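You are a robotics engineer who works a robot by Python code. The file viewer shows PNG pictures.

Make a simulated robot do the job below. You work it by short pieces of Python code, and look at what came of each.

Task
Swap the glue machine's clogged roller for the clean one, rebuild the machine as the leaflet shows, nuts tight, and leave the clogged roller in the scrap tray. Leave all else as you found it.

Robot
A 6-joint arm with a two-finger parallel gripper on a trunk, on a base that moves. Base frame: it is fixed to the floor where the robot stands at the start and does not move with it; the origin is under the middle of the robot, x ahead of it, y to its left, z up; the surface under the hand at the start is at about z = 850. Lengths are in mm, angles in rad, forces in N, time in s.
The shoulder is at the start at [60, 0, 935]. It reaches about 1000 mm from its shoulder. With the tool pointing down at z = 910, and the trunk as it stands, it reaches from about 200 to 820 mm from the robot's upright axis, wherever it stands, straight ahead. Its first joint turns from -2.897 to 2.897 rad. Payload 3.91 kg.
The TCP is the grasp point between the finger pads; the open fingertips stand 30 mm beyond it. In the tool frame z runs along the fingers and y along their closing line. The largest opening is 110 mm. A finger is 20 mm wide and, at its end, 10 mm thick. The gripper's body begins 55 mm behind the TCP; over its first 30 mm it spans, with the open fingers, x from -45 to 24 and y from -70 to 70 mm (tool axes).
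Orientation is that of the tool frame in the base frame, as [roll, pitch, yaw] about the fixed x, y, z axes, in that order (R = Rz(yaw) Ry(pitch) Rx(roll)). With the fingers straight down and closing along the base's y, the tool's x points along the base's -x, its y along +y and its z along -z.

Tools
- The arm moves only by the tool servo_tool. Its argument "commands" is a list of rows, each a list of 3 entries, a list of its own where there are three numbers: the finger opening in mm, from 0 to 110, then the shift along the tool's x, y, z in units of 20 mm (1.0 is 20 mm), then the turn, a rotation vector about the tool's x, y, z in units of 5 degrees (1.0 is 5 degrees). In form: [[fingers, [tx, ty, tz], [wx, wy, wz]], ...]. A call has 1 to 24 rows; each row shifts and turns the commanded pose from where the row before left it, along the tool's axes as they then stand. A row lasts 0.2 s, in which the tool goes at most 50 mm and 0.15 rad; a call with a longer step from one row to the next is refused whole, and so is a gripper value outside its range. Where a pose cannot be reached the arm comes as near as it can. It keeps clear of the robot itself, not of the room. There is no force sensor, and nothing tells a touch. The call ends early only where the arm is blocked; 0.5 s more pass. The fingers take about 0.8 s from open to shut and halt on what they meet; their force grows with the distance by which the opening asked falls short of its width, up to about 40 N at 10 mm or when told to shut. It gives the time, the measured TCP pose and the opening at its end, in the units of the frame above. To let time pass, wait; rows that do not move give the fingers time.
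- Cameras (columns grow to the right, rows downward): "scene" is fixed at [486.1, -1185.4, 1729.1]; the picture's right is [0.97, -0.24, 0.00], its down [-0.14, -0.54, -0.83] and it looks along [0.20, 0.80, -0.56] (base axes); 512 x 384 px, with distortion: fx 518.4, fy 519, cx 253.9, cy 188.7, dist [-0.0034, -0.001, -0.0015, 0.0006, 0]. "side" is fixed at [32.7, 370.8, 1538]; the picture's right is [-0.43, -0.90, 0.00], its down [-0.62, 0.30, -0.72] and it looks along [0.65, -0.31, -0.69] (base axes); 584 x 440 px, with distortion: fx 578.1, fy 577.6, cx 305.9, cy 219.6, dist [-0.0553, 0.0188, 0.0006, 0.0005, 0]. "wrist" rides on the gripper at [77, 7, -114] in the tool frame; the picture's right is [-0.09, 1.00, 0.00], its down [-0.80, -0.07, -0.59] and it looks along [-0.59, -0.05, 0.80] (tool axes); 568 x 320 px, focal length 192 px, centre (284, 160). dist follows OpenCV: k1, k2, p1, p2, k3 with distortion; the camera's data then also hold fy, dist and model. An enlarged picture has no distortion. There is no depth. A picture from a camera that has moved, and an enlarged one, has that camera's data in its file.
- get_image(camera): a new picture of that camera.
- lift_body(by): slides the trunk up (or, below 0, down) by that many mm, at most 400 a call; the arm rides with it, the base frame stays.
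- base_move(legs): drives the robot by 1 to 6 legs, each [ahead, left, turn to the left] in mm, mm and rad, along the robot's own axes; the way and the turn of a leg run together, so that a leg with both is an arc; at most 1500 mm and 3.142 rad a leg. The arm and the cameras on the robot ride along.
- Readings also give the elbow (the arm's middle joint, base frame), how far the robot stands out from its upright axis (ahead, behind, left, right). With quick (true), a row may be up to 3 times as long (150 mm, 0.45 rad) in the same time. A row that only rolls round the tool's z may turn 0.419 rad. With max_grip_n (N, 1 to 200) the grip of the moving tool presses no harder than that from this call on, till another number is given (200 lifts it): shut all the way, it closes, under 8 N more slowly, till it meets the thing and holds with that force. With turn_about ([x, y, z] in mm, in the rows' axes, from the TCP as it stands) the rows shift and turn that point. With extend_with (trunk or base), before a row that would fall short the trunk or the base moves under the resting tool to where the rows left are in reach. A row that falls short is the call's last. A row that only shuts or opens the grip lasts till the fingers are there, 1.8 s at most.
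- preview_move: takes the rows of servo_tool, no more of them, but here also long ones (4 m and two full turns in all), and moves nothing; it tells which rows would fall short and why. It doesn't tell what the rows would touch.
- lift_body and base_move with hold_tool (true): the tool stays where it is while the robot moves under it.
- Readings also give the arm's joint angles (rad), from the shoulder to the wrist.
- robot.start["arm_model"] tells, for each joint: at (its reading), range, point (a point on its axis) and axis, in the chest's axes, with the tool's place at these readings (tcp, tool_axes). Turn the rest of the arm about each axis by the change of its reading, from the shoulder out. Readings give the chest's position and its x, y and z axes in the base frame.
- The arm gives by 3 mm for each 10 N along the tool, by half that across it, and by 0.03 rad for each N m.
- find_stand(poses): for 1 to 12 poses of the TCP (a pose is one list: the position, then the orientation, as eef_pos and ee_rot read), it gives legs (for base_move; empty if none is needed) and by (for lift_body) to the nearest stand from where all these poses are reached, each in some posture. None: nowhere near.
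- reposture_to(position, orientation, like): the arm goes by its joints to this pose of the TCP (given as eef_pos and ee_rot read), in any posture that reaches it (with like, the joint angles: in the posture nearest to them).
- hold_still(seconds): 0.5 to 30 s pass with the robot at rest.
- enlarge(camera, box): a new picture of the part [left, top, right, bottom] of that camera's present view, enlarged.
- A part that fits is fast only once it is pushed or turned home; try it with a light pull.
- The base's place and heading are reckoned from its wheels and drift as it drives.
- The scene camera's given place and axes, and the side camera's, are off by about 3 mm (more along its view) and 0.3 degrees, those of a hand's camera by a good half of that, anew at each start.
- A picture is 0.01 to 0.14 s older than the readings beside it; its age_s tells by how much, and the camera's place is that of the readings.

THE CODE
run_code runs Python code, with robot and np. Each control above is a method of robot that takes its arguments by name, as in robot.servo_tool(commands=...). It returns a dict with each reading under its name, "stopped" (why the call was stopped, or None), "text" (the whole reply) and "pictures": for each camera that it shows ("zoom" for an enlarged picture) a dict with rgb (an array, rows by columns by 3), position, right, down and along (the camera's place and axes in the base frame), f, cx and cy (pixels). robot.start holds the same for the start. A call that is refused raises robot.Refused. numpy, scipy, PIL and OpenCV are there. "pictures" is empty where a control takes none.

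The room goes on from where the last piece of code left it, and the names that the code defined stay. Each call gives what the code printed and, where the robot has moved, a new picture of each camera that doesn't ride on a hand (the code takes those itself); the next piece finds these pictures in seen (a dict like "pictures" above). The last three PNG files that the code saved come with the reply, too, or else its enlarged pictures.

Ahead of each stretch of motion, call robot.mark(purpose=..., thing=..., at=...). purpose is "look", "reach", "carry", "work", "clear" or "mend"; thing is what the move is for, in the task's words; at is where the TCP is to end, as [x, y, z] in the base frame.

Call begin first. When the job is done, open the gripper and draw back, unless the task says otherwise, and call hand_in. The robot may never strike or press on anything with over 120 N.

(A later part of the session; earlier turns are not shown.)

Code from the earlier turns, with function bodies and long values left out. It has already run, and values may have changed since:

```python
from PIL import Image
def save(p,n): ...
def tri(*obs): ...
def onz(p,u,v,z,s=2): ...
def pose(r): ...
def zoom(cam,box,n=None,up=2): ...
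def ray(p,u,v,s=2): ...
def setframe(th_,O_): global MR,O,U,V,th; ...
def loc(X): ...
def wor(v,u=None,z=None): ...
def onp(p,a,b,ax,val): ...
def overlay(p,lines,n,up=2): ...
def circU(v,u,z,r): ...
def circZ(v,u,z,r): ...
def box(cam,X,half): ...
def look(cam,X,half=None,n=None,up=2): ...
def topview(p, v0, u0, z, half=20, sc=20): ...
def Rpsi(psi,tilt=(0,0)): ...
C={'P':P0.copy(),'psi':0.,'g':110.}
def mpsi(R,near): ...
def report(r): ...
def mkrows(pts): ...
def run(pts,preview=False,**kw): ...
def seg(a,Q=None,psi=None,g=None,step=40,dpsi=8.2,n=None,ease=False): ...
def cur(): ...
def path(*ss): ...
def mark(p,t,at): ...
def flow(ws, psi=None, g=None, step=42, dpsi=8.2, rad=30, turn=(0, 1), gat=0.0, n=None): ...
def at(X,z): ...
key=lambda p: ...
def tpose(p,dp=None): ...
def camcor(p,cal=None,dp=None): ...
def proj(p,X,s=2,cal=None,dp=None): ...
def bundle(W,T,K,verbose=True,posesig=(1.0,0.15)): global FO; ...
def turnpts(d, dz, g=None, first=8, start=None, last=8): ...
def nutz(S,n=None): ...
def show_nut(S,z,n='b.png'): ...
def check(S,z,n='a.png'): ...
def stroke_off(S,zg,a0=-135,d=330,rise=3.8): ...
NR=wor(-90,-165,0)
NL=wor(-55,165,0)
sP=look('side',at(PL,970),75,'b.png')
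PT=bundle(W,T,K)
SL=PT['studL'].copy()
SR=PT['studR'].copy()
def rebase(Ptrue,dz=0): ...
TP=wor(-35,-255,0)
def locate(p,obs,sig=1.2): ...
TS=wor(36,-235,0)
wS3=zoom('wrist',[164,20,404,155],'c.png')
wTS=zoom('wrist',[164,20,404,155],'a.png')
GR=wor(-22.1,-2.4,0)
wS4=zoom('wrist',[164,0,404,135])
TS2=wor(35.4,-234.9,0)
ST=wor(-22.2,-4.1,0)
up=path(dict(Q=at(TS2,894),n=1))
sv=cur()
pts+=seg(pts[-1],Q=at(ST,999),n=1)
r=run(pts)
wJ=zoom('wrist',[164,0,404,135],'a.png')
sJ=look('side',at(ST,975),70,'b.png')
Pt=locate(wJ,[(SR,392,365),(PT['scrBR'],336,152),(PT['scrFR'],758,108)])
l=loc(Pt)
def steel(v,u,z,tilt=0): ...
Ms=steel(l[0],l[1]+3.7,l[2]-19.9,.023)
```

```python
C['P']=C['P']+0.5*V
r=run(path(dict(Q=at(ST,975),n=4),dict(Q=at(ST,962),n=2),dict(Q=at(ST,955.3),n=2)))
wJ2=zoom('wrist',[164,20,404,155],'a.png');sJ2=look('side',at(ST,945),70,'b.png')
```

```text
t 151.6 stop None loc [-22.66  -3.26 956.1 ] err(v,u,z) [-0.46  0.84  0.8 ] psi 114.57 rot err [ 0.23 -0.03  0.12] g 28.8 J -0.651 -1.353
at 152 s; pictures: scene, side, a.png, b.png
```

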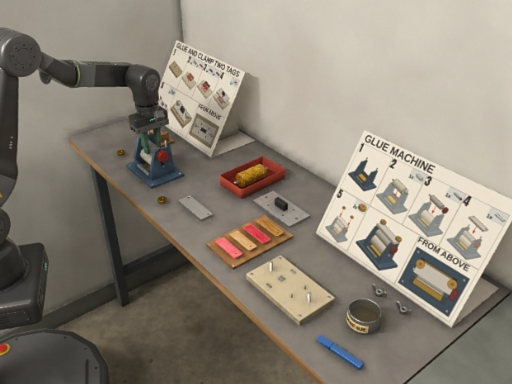

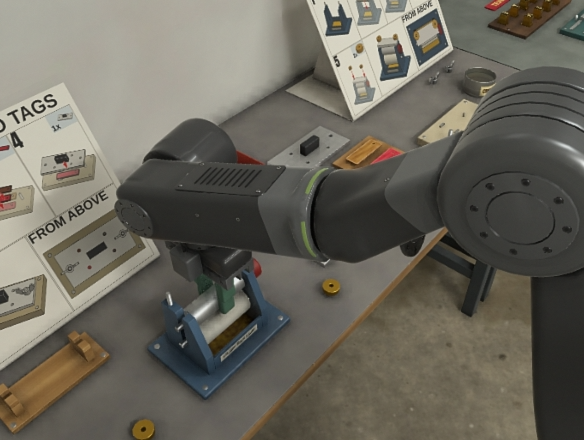

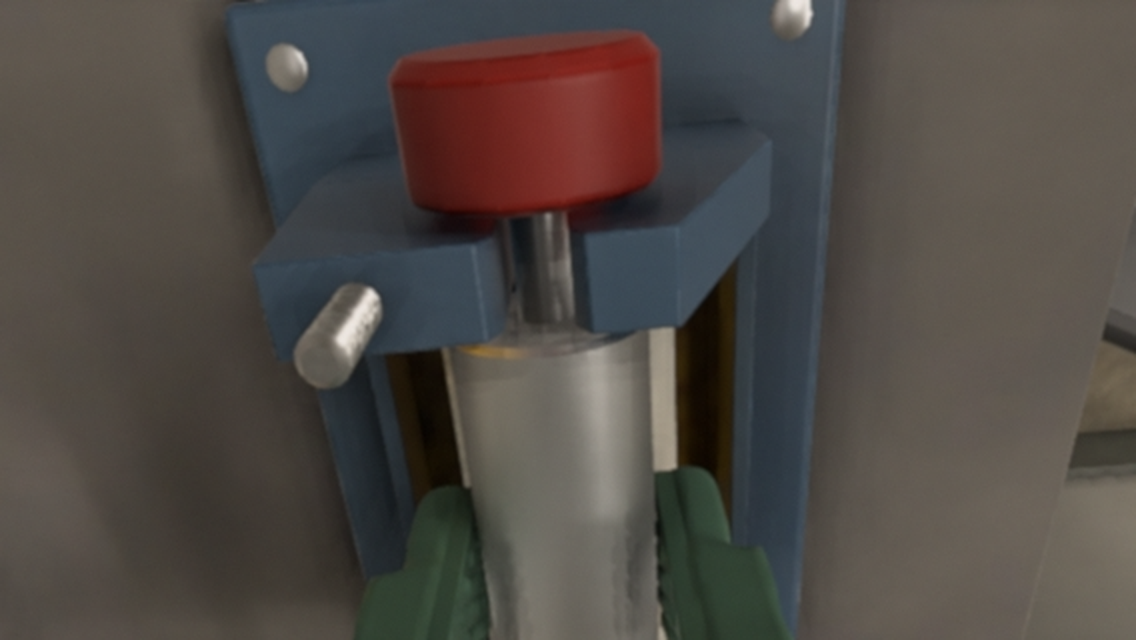

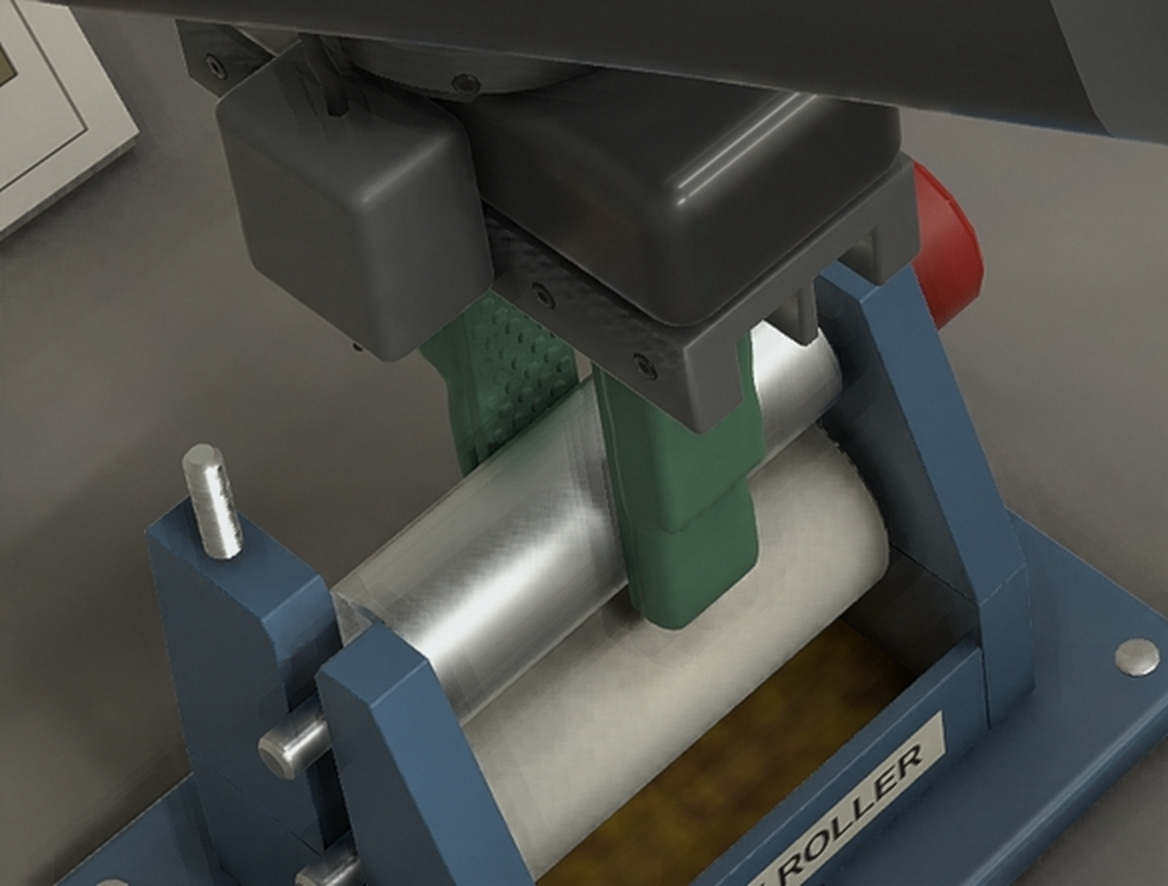

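```python
mark('clear','steel roller',at(ST,1035))
r=run(path(dict(g=46)))
wJ3=zoom('wrist',[164,20,404,155])
mark('reach','top plate',at(TP,881.5))
pts=flow([at(ST,1050),at(TP,1010),at(TP,905)],g=56,rad=40,gat=.3)
print(len(pts),np.array([np.r_[loc(p[0]),p[2]] for p in pts]).round(0).tolist())
r=run(pts)
wQ=zoom('wrist',[164,20,404,155],'a.png');sQ=look('side',at(wor(-22.3,0,0),940),70,'b.png');sQ2=look('side',at(TP,860),49,'c.png')
```

```text
t 152.5 stop None loc [-23.08  -2.73 953.9 ] err(v,u,z) [-0.88  1.37 -1.4 ] psi 114.57 rot err [0.23 0.09 0.12] g 45.9 J -0.651 -1.353
13 [[-22.0, -4.0, 971.0, 46.0], [-22.0, -4.0, 1000.0, 46.0], [-23.0, -12.0, 1037.0, 46.0], [-25.0, -50.0, 1043.0, 46.0], [-27.0, -89.0, 1036.0, 56.0], [-29.0, -129.0, 1030.0, 56.0], [-31.0, -168.0, 1024.0, 56.0], [-33.0, -207.0, 1018.0, 56.0], [-34.0, -244.0, 1003.0, 56.0], [-35.0, -255.0, 967.0, 56.0], [-35.0, -255.0, 936.0, 56.0], [-35.0, -255.0, 916.0, 56.0], [-35.0, -255.0, 905.0, 56.0]]
t 155.5 stop None loc [ -34.36 -255.86  904.6 ] err(v,u,z) [ 0.64 -0.86 -0.4 ] psi 114.63 rot err [ 0.23 -0.03  0.18] g 55.5 J -0.18 -1.824
at 156 s; pictures: scene, side, a.png, b.png, c.png
```

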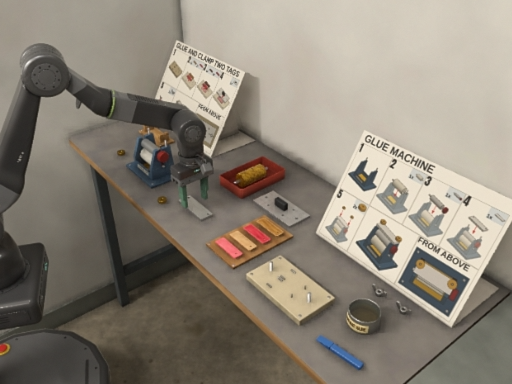

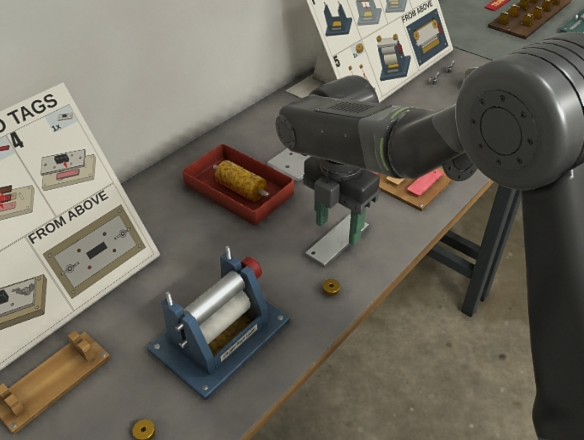

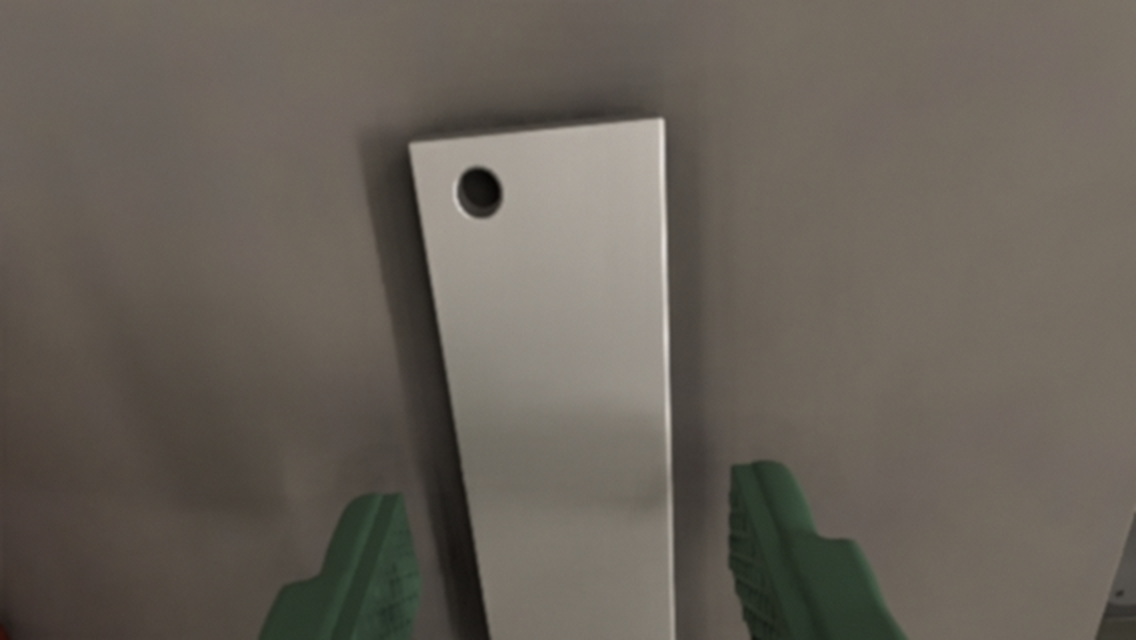

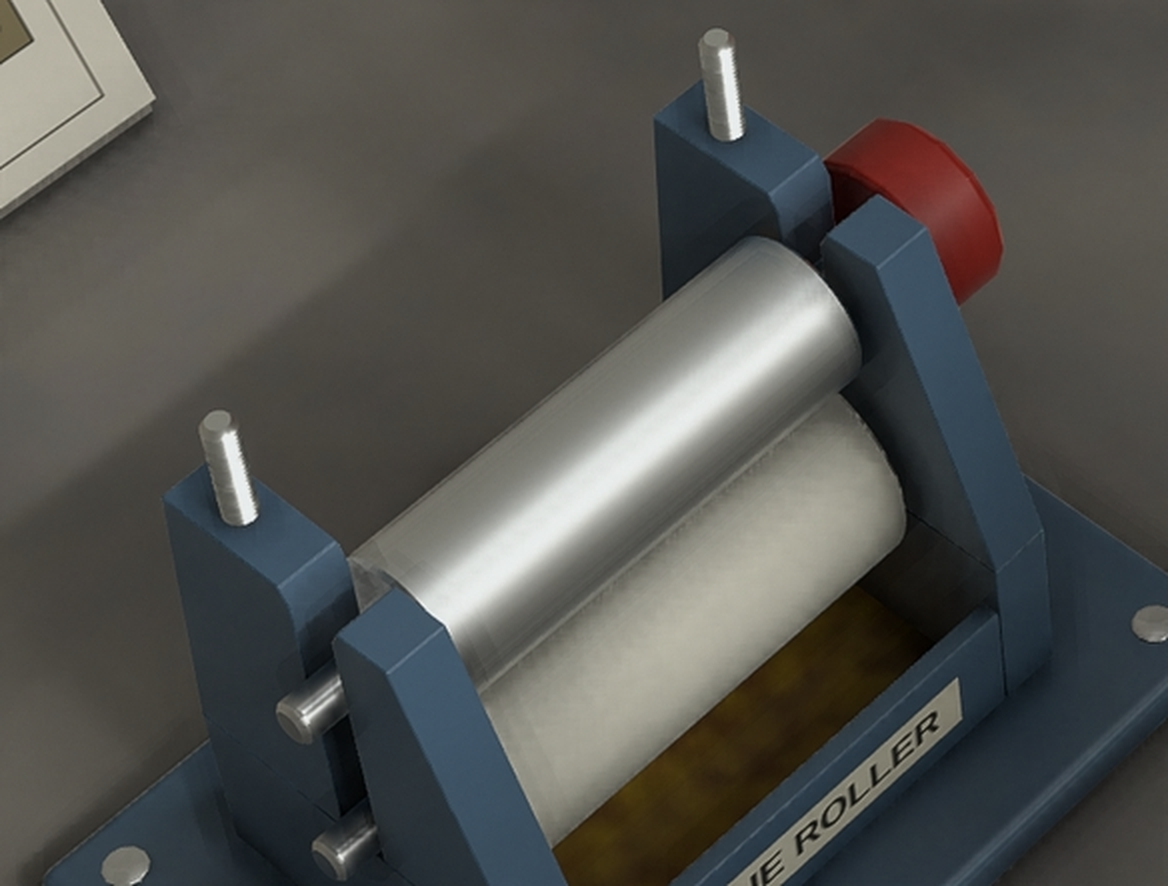

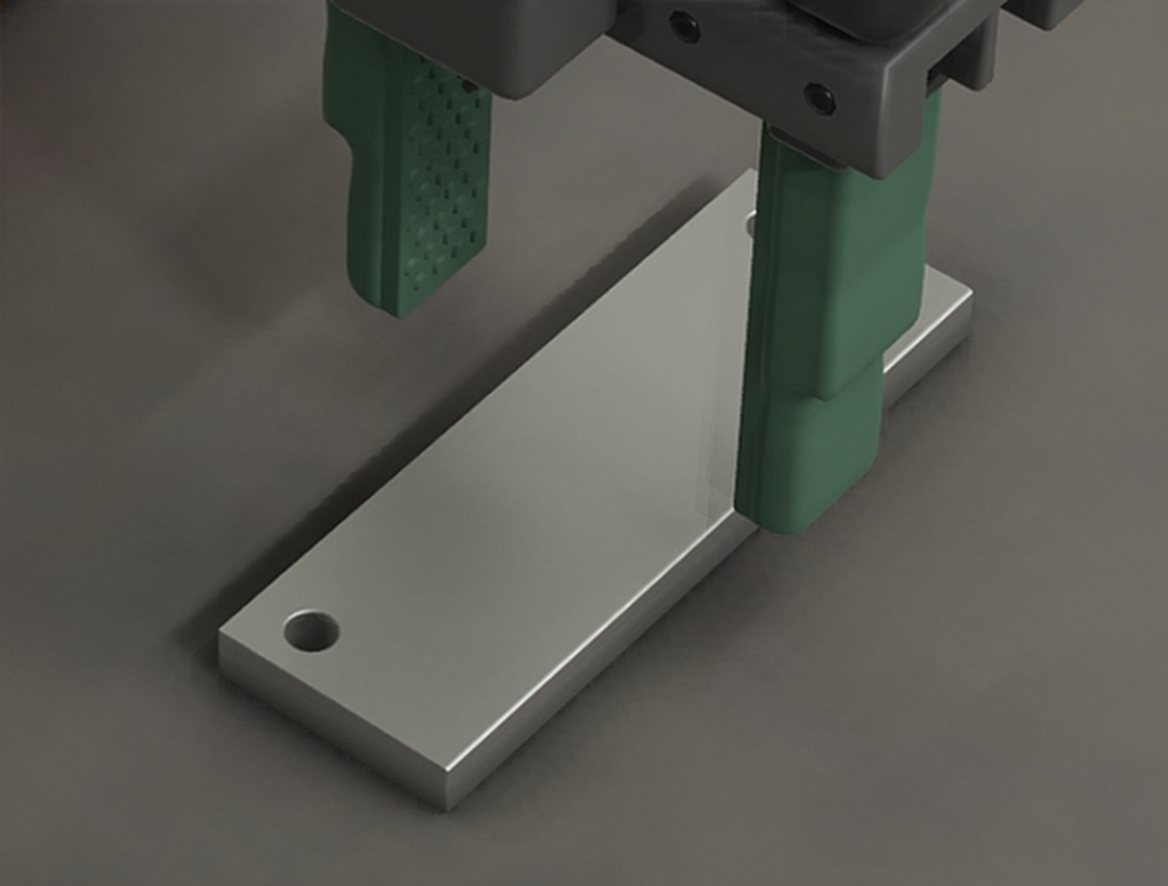

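```python
a=tri((wQ,409,143),(sQ2,752,169));b=tri((wQ,663,119),(sQ2,972,291));print(loc(a[0]),a[1],loc(b[0]),b[1])
zt=858.3
pa,pb=onp(wQ,409,143,2,zt),onp(wQ,663,119,2,zt);print(pa,pb,onp(wQ,490,638,2,zt),onp(wQ,675,638,2,zt),onp(wQ,479,192,2,zt))
print('side',onp(sQ2,219,630,2,zt),onp(sQ2,448,769,2,zt),onp(sQ2,972,291,2,zt),onp(sQ2,312,630,2,zt))
ctr=(pa+pb)/2+[0,60,0];print(ctr)
TP2=wor(ctr[0],ctr[1],0)
rebase(wQ['P'],0.3)
mark('reach','top plate',at(TP2,881.5))
pts=path(dict(Q=at(TP2,881.2),n=3,ease=True));pts+=seg(pts[-1],g=0)
r=run(pts)
wQ2=zoom('wrist',[164,20,404,155],'a.png');cQ2=look('scene',at(TP2,860),43,'b.png')
```

```text
[ -14.91 -316.87  858.48] [0.46 0.46] [ -54.39 -316.64  858.43] [0.35 0.35]
[ -14.45 -316.66  858.3 ] [ -54.11 -316.45  858.3 ] [ -14.05 -221.8   858.3 ] [ -54.29 -218.28  858.3 ] [ -24.36 -308.87  858.3 ]
side [ -15.22 -197.07  858.3 ] [ -54.81 -197.37  858.3 ] [ -54.61 -316.95  858.3 ] [ -24.86 -205.21  858.3 ]
[ -34.28 -256.55  858.3 ]
t 157.6 stop None loc [ -34.43 -255.29  881.1 ] err(v,u,z) [-0.15  1.27 -0.1 ] psi 114.63 rot err [0.11 0.09 0.18] g 39.3 J -0.182 -1.824
at 158 s; pictures: scene, side, a.png, b.png
```

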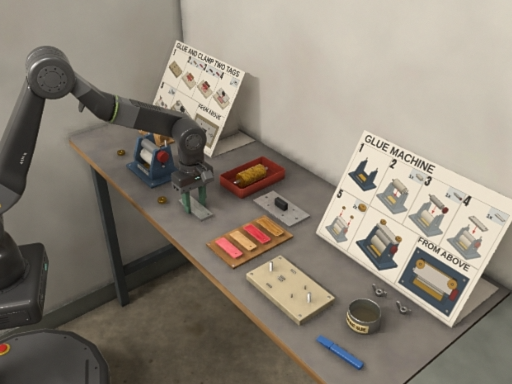

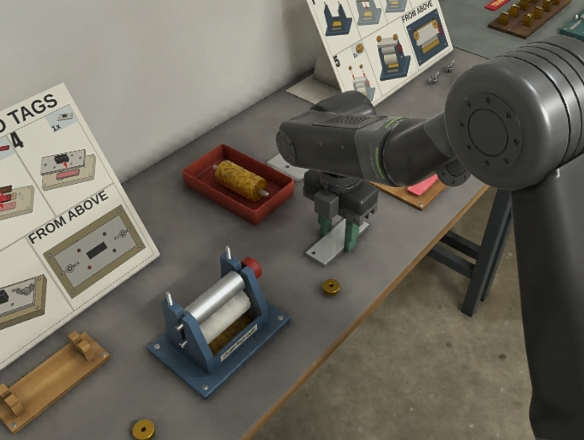

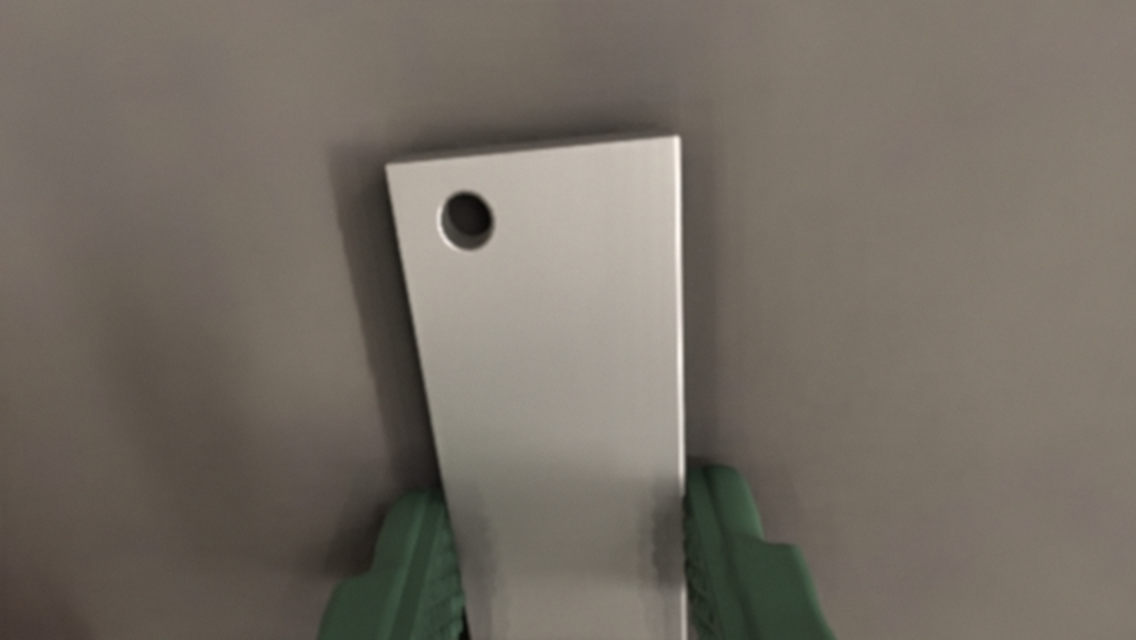

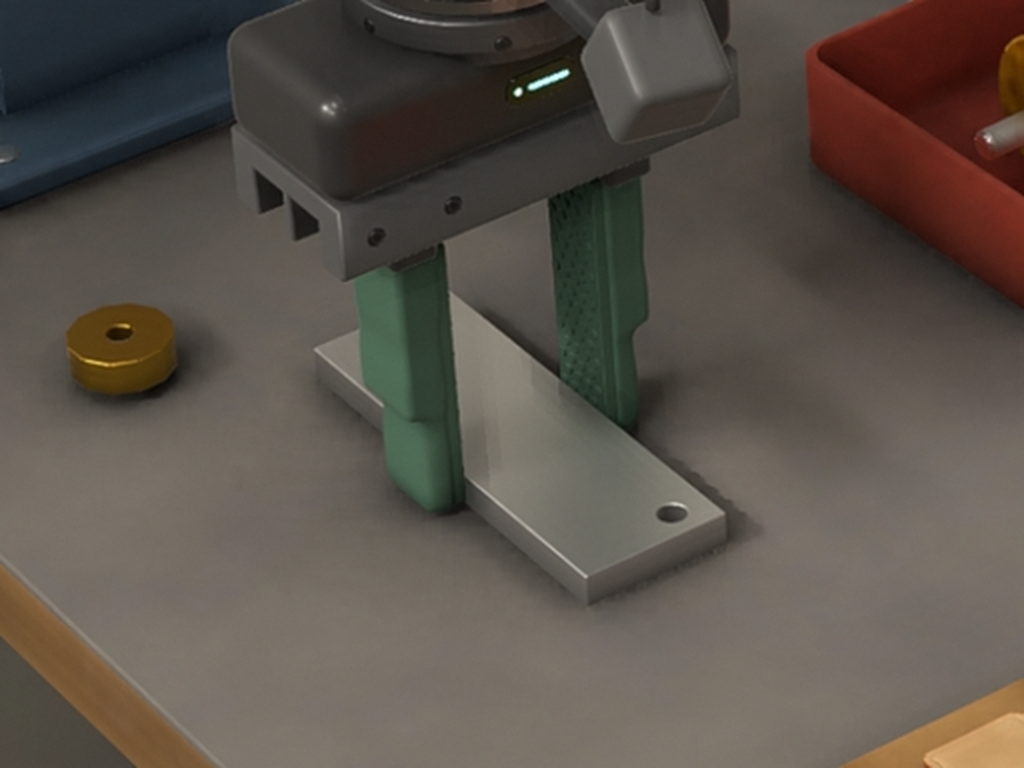

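```python
PL=wor(-10,1.2,0)
mark('carry','top plate',at(PL,987))
up=path(dict(Q=at(TP2,888),n=1))
sv=cur();C['P']=up[-1][0]
pts=flow([at(TP2,1045),at(PL,1042),at(PL,1019)],rad=60)
C['P']=sv[0];pts=up+pts;pts+=seg(pts[-1],Q=at(PL,1014),n=1)
print(len(pts),np.array([np.r_[loc(p[0]),p[1]] for p in pts]).round(0).tolist())
r=run(pts)
wR=zoom('wrist',[164,0,404,135],'a.png');sR=look('side',at(PL,975),70,'b.png');cR=look('scene',at(PL,975),43,'c.png')
print(proj(wR,SR),proj(wR,PT['scrBR']),proj(wR,PT['scrFR']))
```

```text
15 [[-34.0, -257.0, 888.0, 114.0], [-34.0, -257.0, 903.0, 114.0], [-34.0, -257.0, 931.0, 114.0], [-34.0, -257.0, 968.0, 114.0], [-34.0, -254.0, 1007.0, 114.0], [-32.0, -231.0, 1037.0, 114.0], [-28.0, -193.0, 1044.0, 114.0], [-25.0, -155.0, 1044.0, 114.0], [-21.0, -116.0, 1043.0, 114.0], [-17.0, -77.0, 1043.0, 114.0], [-14.0, -39.0, 1042.0, 114.0], [-11.0, -10.0, 1042.0, 114.0], [-10.0, 1.0, 1029.0, 114.0], [-10.0, 1.0, 1019.0, 114.0], [-10.0, 1.0, 1014.0, 114.0]]
t 161.0 stop None loc [ -11.11    1.6  1013.8 ] err(v,u,z) [-1.11  0.4  -0.2 ] psi 114.74 rot err [0.17 0.21 0.29] g 39.3 J -0.656 -1.347
[465.94 292.79] [384.07 114.46] [791.05  69.73]
at 161 s; pictures: scene, side, a.png, b.png, c.png
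```

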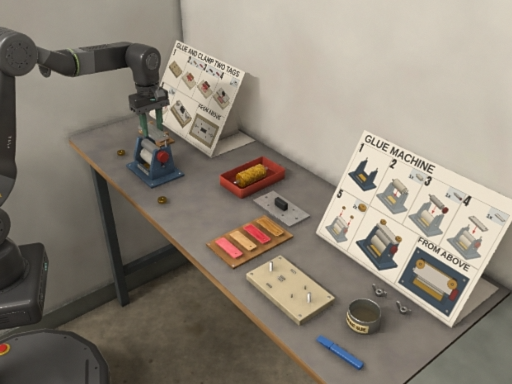

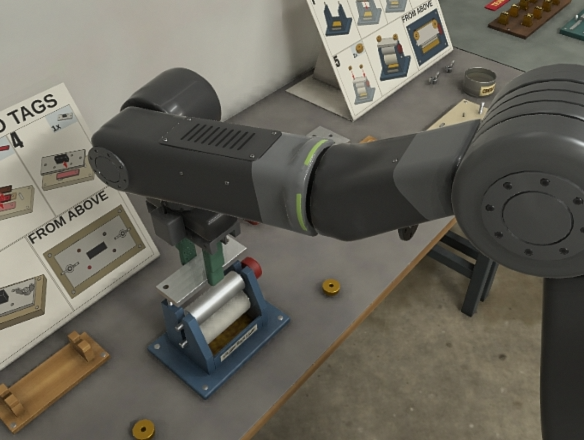

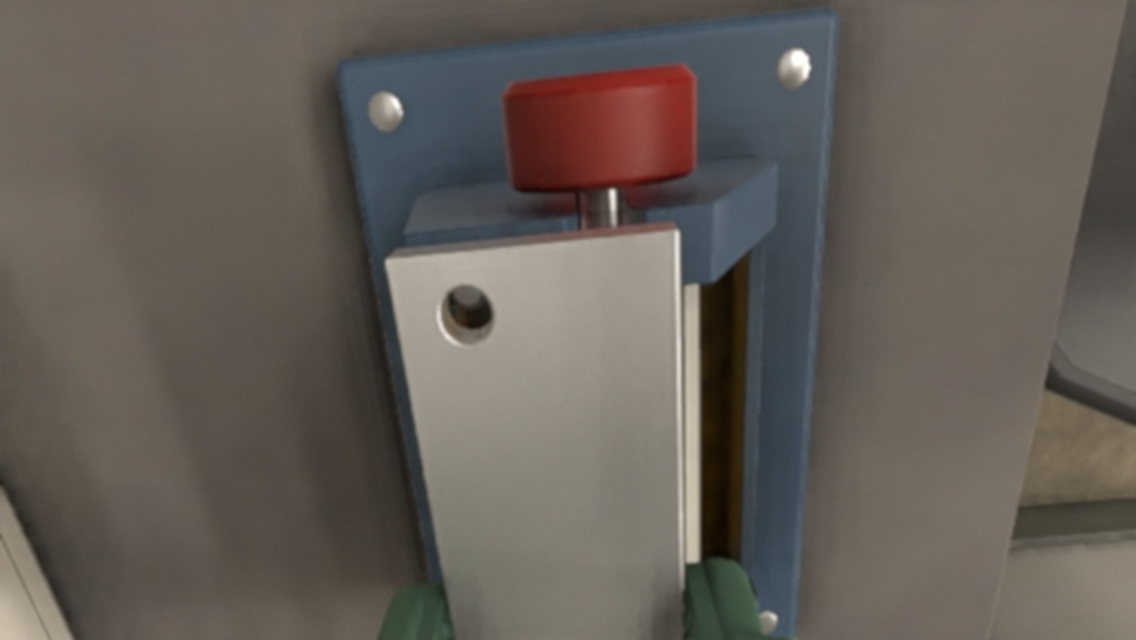

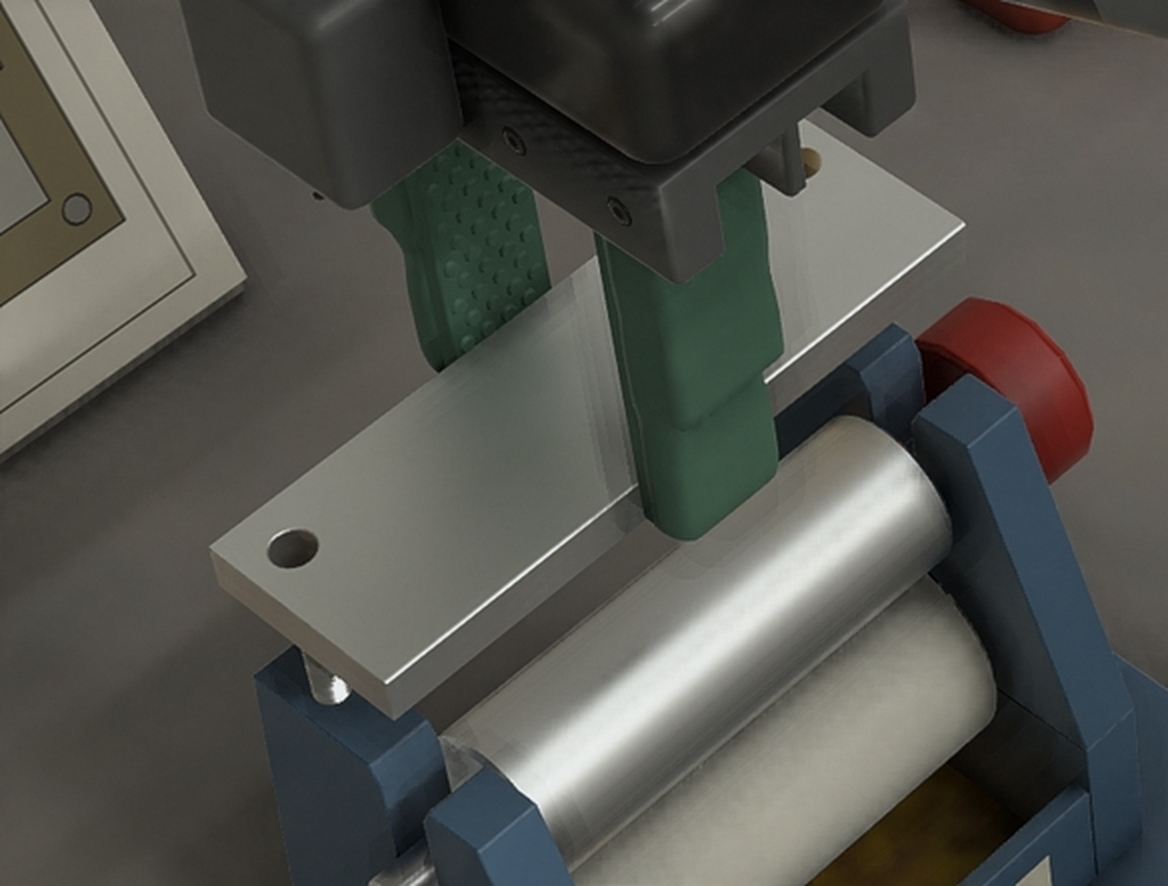

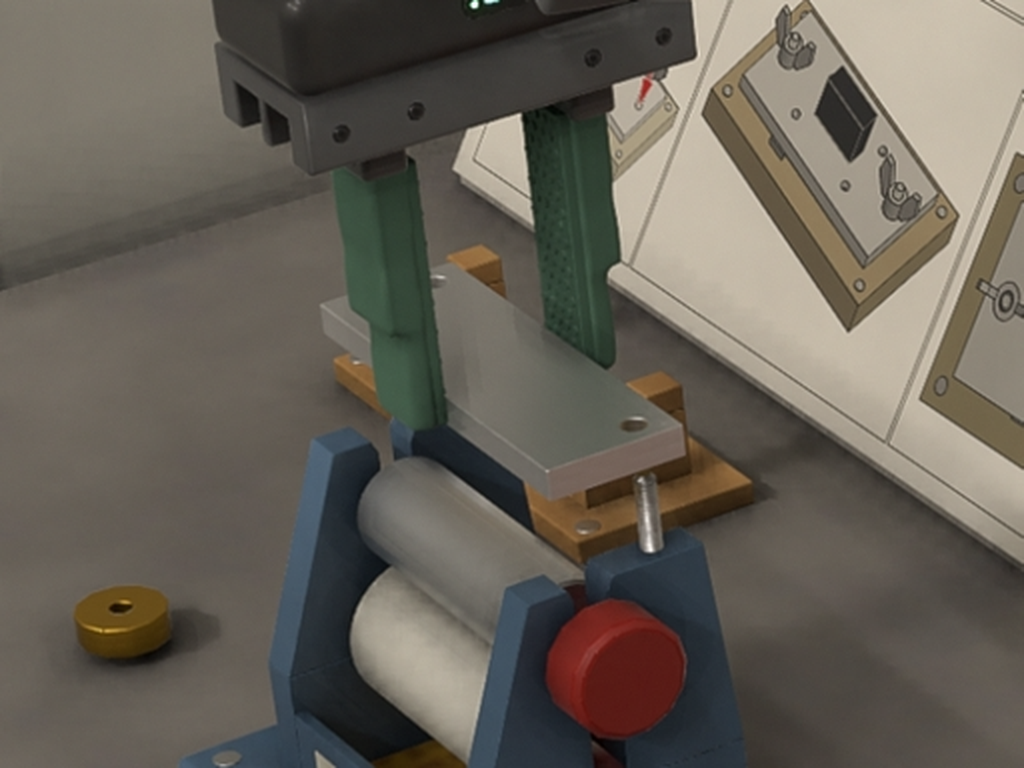

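```python
wR2=zoom('wrist',[235,50,289,80],'a.png')
Pt=locate(wR,[(SR,468,297),(PT['scrBR'],386,111),(PT['scrFR'],794,68)])
for nm,o in{'holeR':[(wR,466,314),(cR,634,424)],'holeL':[(sR,293,548),(cR,435,281)],'FR':[(wR,679,231),(cR,550,472),(sR,964,224)],'FL':[(sR,388,683),(cR,320,305)],'BR':[(wR,386,259),(cR,682,428)]}.items():
    X,e=tri(*o);print(nm,loc(X),e)
zt=loc(Pt)[2]-23.0
print(zt,onp(wR,466,314,2,zt),onp(sR,293,548,2,zt),onp(sR,210,547,2,zt),onp(sR,388,683,2,zt),onp(sR,964,224,2,zt))
print('ref on studs',onp(sP,250,619,2,964),onp(sP,413,744,2,964),onp(sP,936,320,2,964),loc(SL),loc(SR))
```

```text
true tool [ -10.84    1.13 1013.18] psi 114.80 corr [ 0.27 -0.47 -0.62] [ 0.28 -0.07  0.06] res 1.4
holeR [ -1.25 -52.26 991.78] [0.29 0.29]
holeL [ -1.08  53.24 991.12] [0.21 0.21]
FR [-30.38 -59.39 990.43] [0.44 0.21 0.38]
FL [-31.25  60.73 990.74] [0.01 0.01]
BR [  8.52 -59.64 990.5 ] [0.4 0.4]
990.1824851434642 [ -0.81 -52.09 990.18] [ -0.61  52.9  990.18] [  8.97  60.73 990.18] [-30.83  60.49 990.18] [-30.21 -59.11 990.18]
ref on studs [  9.58  59.95 964.  ] [-30.11  59.51 964.  ] [-29.96 -59.79 964.  ] [  0.    52.16 976.96] [ -0.   -52.16 976.96]
at 161 s; pictures: a.png
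```

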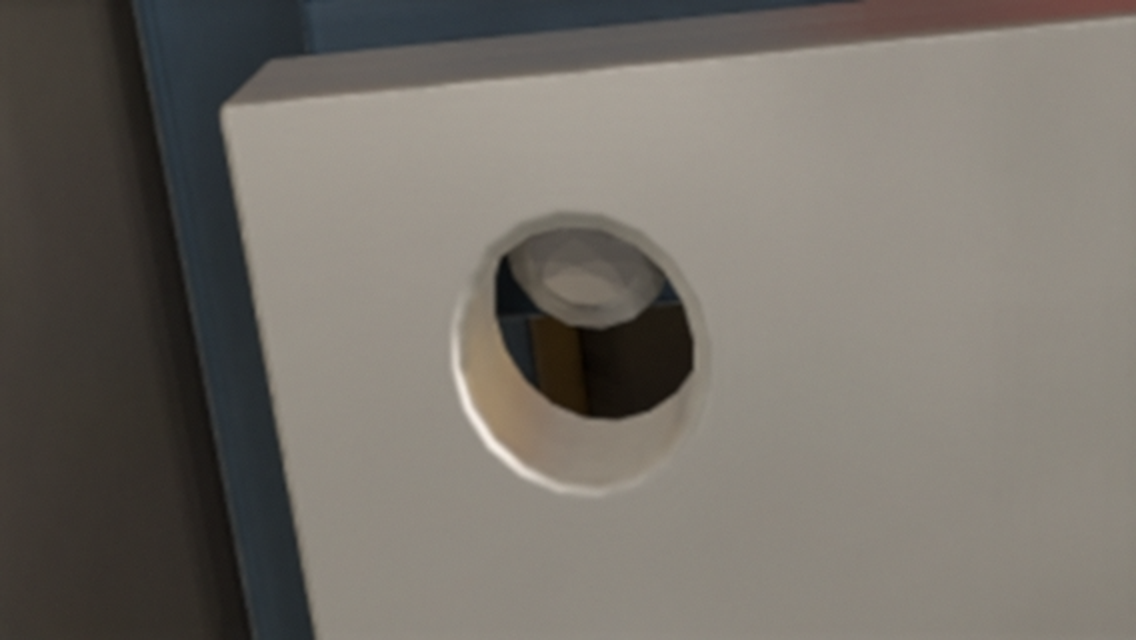

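```python
C['P']=C['P']-(0.7*V-0.6*U)
r=run(path(dict(Q=at(PL,1011),n=1),dict(Q=at(PL,1000),n=3)))
wR3=zoom('wrist',[164,0,404,135],'a.png');sR3=look('side',at(PL,975),70,'b.png')
```

```text
t 162.2 stop None loc [ -9.52   0.77 998.1 ] err(v,u,z) [ 0.48 -0.43 -1.9 ] psi 114.74 rot err [0.17 0.21 0.29] g 39.3 J -0.653 -1.351
at 162 s; pictures: scene, side, a.png, b.png
```

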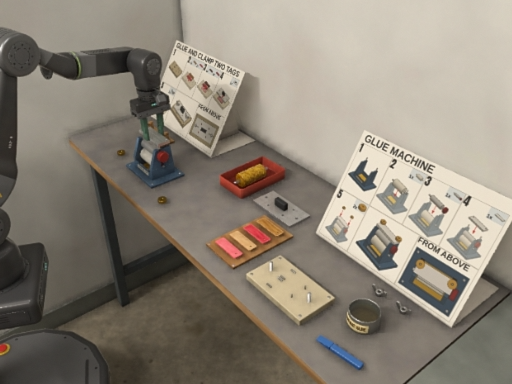

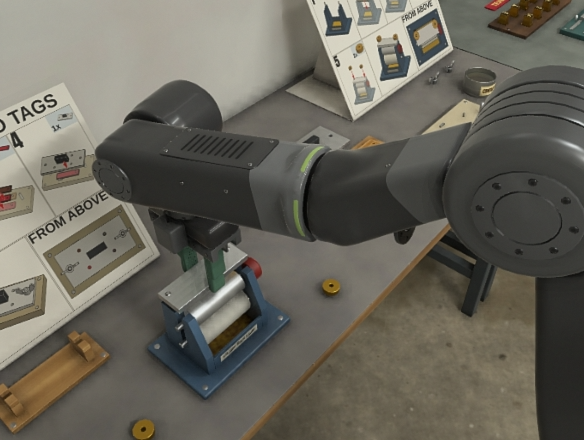

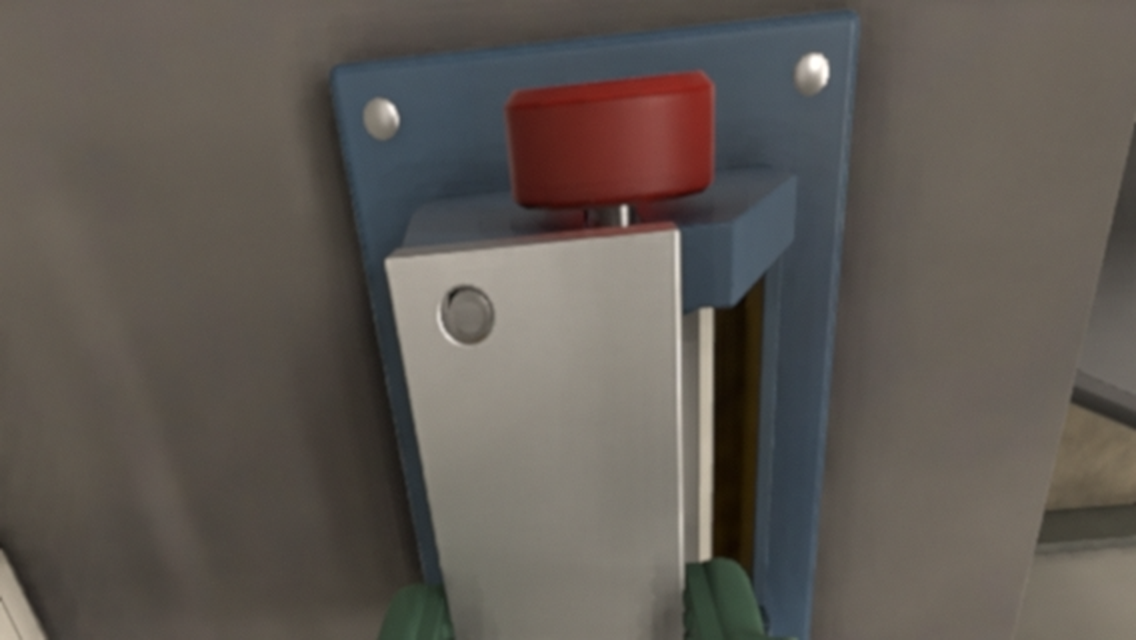

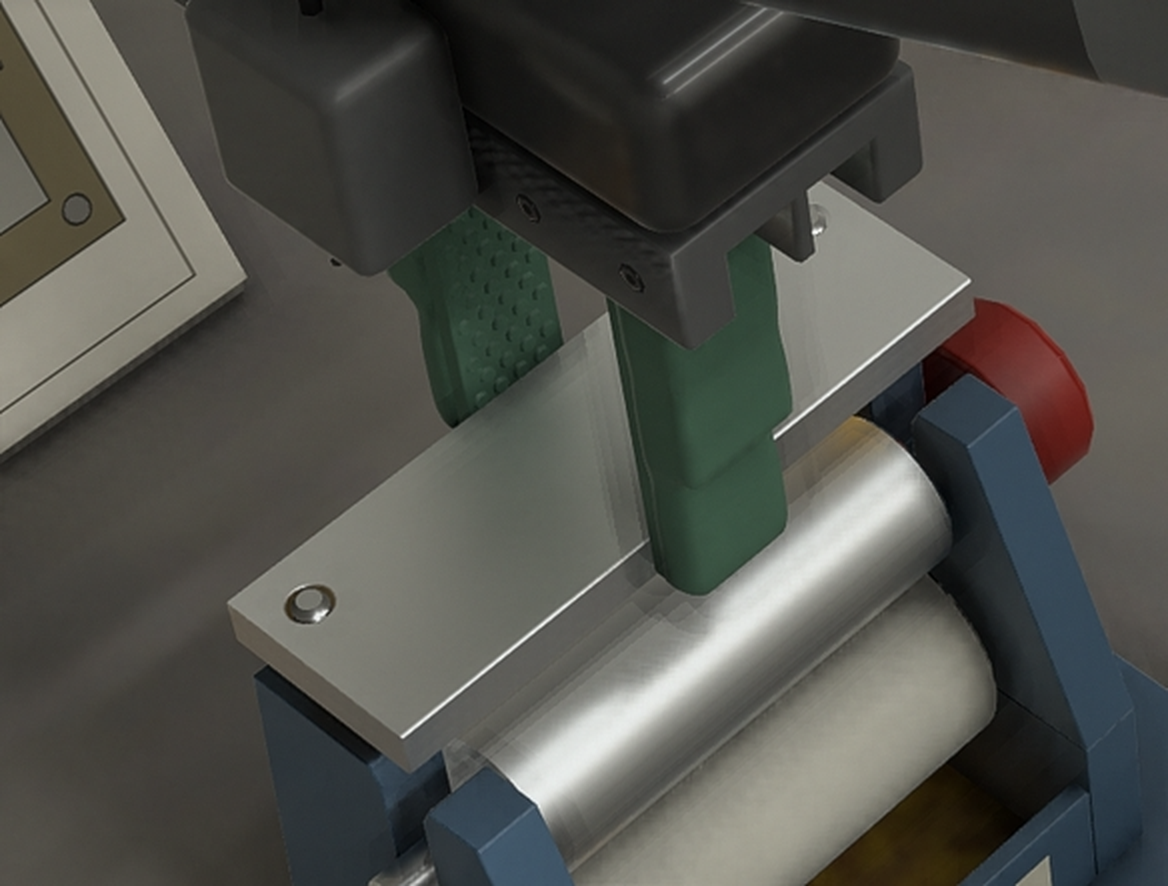

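```python
r=run(path(dict(Q=at(PL,987),n=3)))
sR4=look('side',at(PL,970),75,'b.png')
mark('clear','top plate',at(PL,1030))
r=run(path(dict(g=54)))
wR4=zoom('wrist',[164,20,404,155],'c.png')
sNR=look('side',at(NR,863),25);sNL=look('side',at(NL,863),25)
Image.fromarray(np.hstack([topview(sNR,-90.5,-166.5,863.1,16,18),topview(sNL,-57.5,165.3,863.1,16,18)])).save('a.png')
```

```text
t 163.1 stop None loc [-10.76   1.88 986.9 ] err(v,u,z) [-0.76  0.68 -0.1 ] psi 114.74 rot err [0.17 0.09 0.29] g 39.3 J -0.654 -1.349
t 164.0 stop None loc [-10.42   3.37 986.  ] err(v,u,z) [-0.42  2.17 -1.  ] psi 114.74 rot err [0.06 0.21 0.29] g 54.2 J -0.656 -1.347
at 164 s; pictures: scene, side, b.png, c.png, a.png
```

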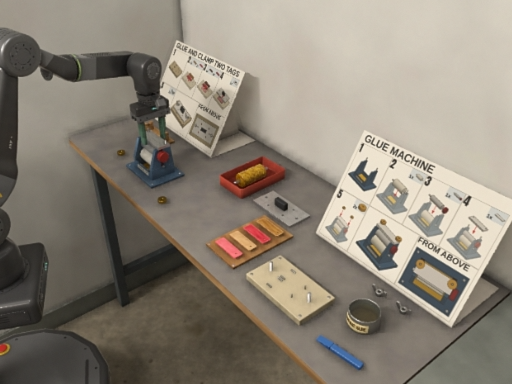

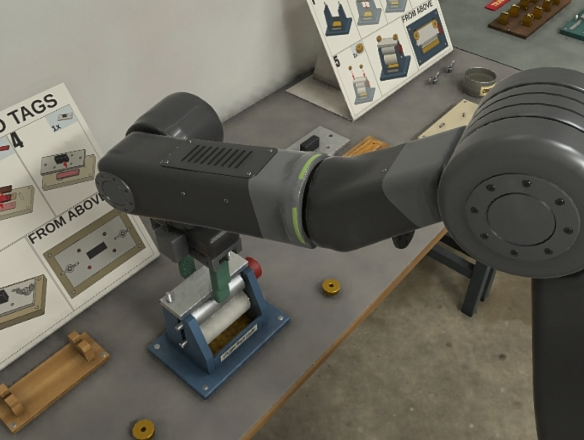

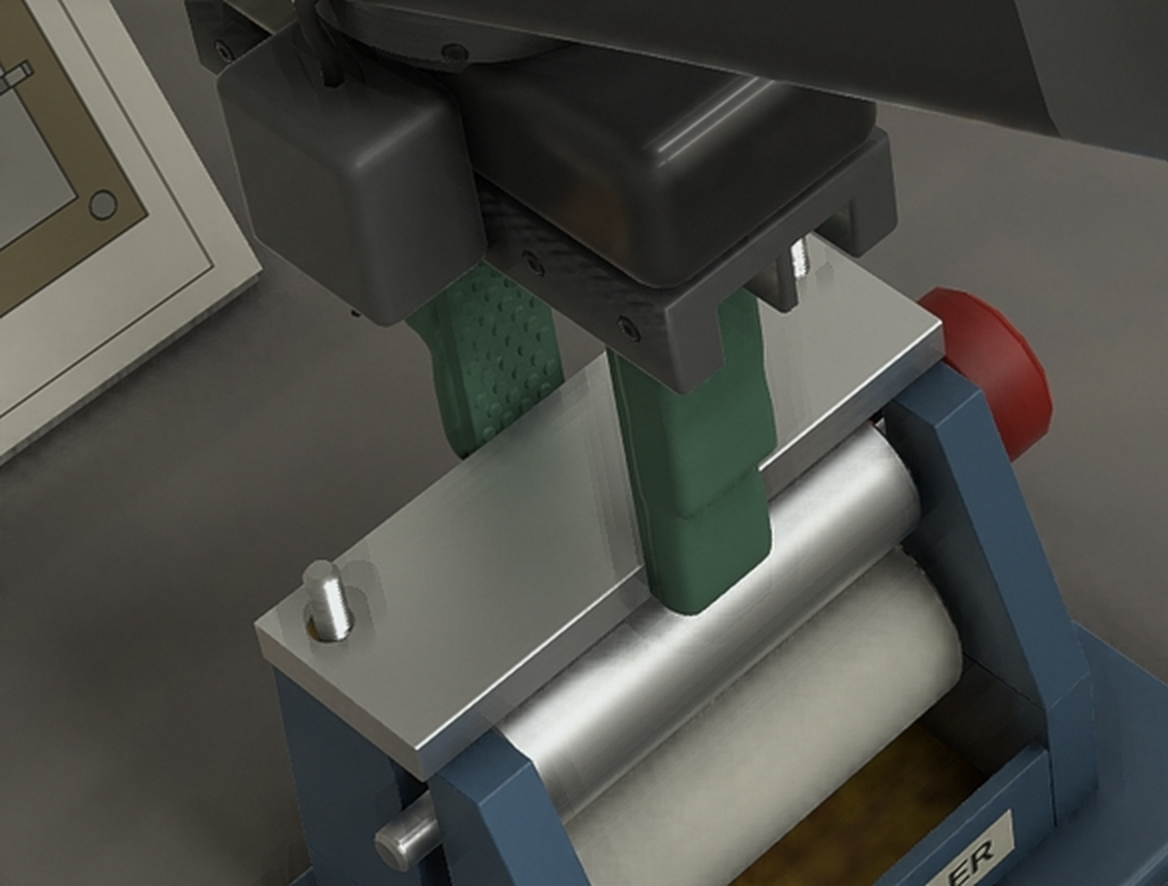

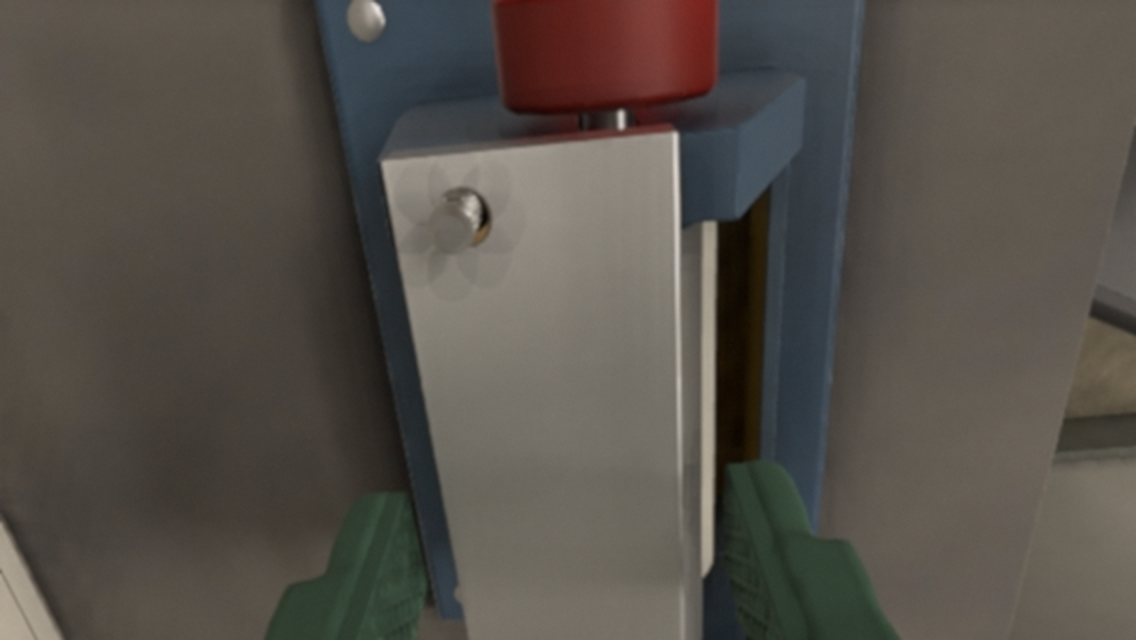

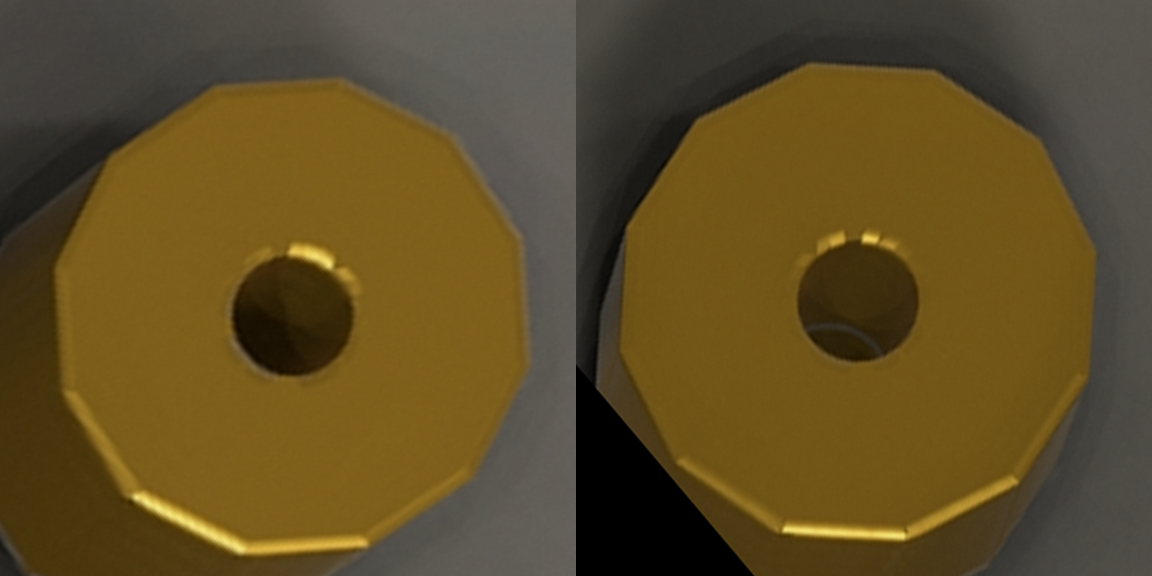

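```python
NR=wor(-92,-166.8,0);NL=wor(-58.2,165.6,0)
mark('reach','right nut',at(NR,883))
pts=flow([at(PL,1050),at(NR,1010),at(NR,905)],psi=147.6,g=42,turn=(.2,.85),rad=35,gat=.3)
print(len(pts),np.array([np.r_[loc(p[0]),p[1]] for p in pts]).round(0).tolist())
r=run(pts)
wN=zoom('wrist',[214,70,354,149],'a.png');sPl=look('side',at(PL,960),75,'b.png')
print(proj(wN,at(NR,863.1)))
```

```text
11 [[-10.0, 1.0, 1002.0, 114.0], [-11.0, -0.0, 1030.0, 114.0], [-24.0, -27.0, 1043.0, 117.0], [-41.0, -62.0, 1035.0, 123.0], [-57.0, -96.0, 1027.0, 128.0], [-74.0, -130.0, 1019.0, 134.0], [-89.0, -160.0, 1001.0, 140.0], [-92.0, -167.0, 965.0, 146.0], [-92.0, -167.0, 935.0, 148.0], [-92.0, -167.0, 915.0, 148.0], [-92.0, -167.0, 905.0, 148.0]]
t 166.8 stop None loc [ -91.87 -164.9   904.7 ] err(v,u,z) [ 0.13  1.9  -0.3 ] psi 147.80 rot err [ 0.05 -0.08  0.2 ] g 42.4 J -0.335 -2.244
[579.86 436.15]
at 167 s; pictures: scene, side, a.png, b.png
```

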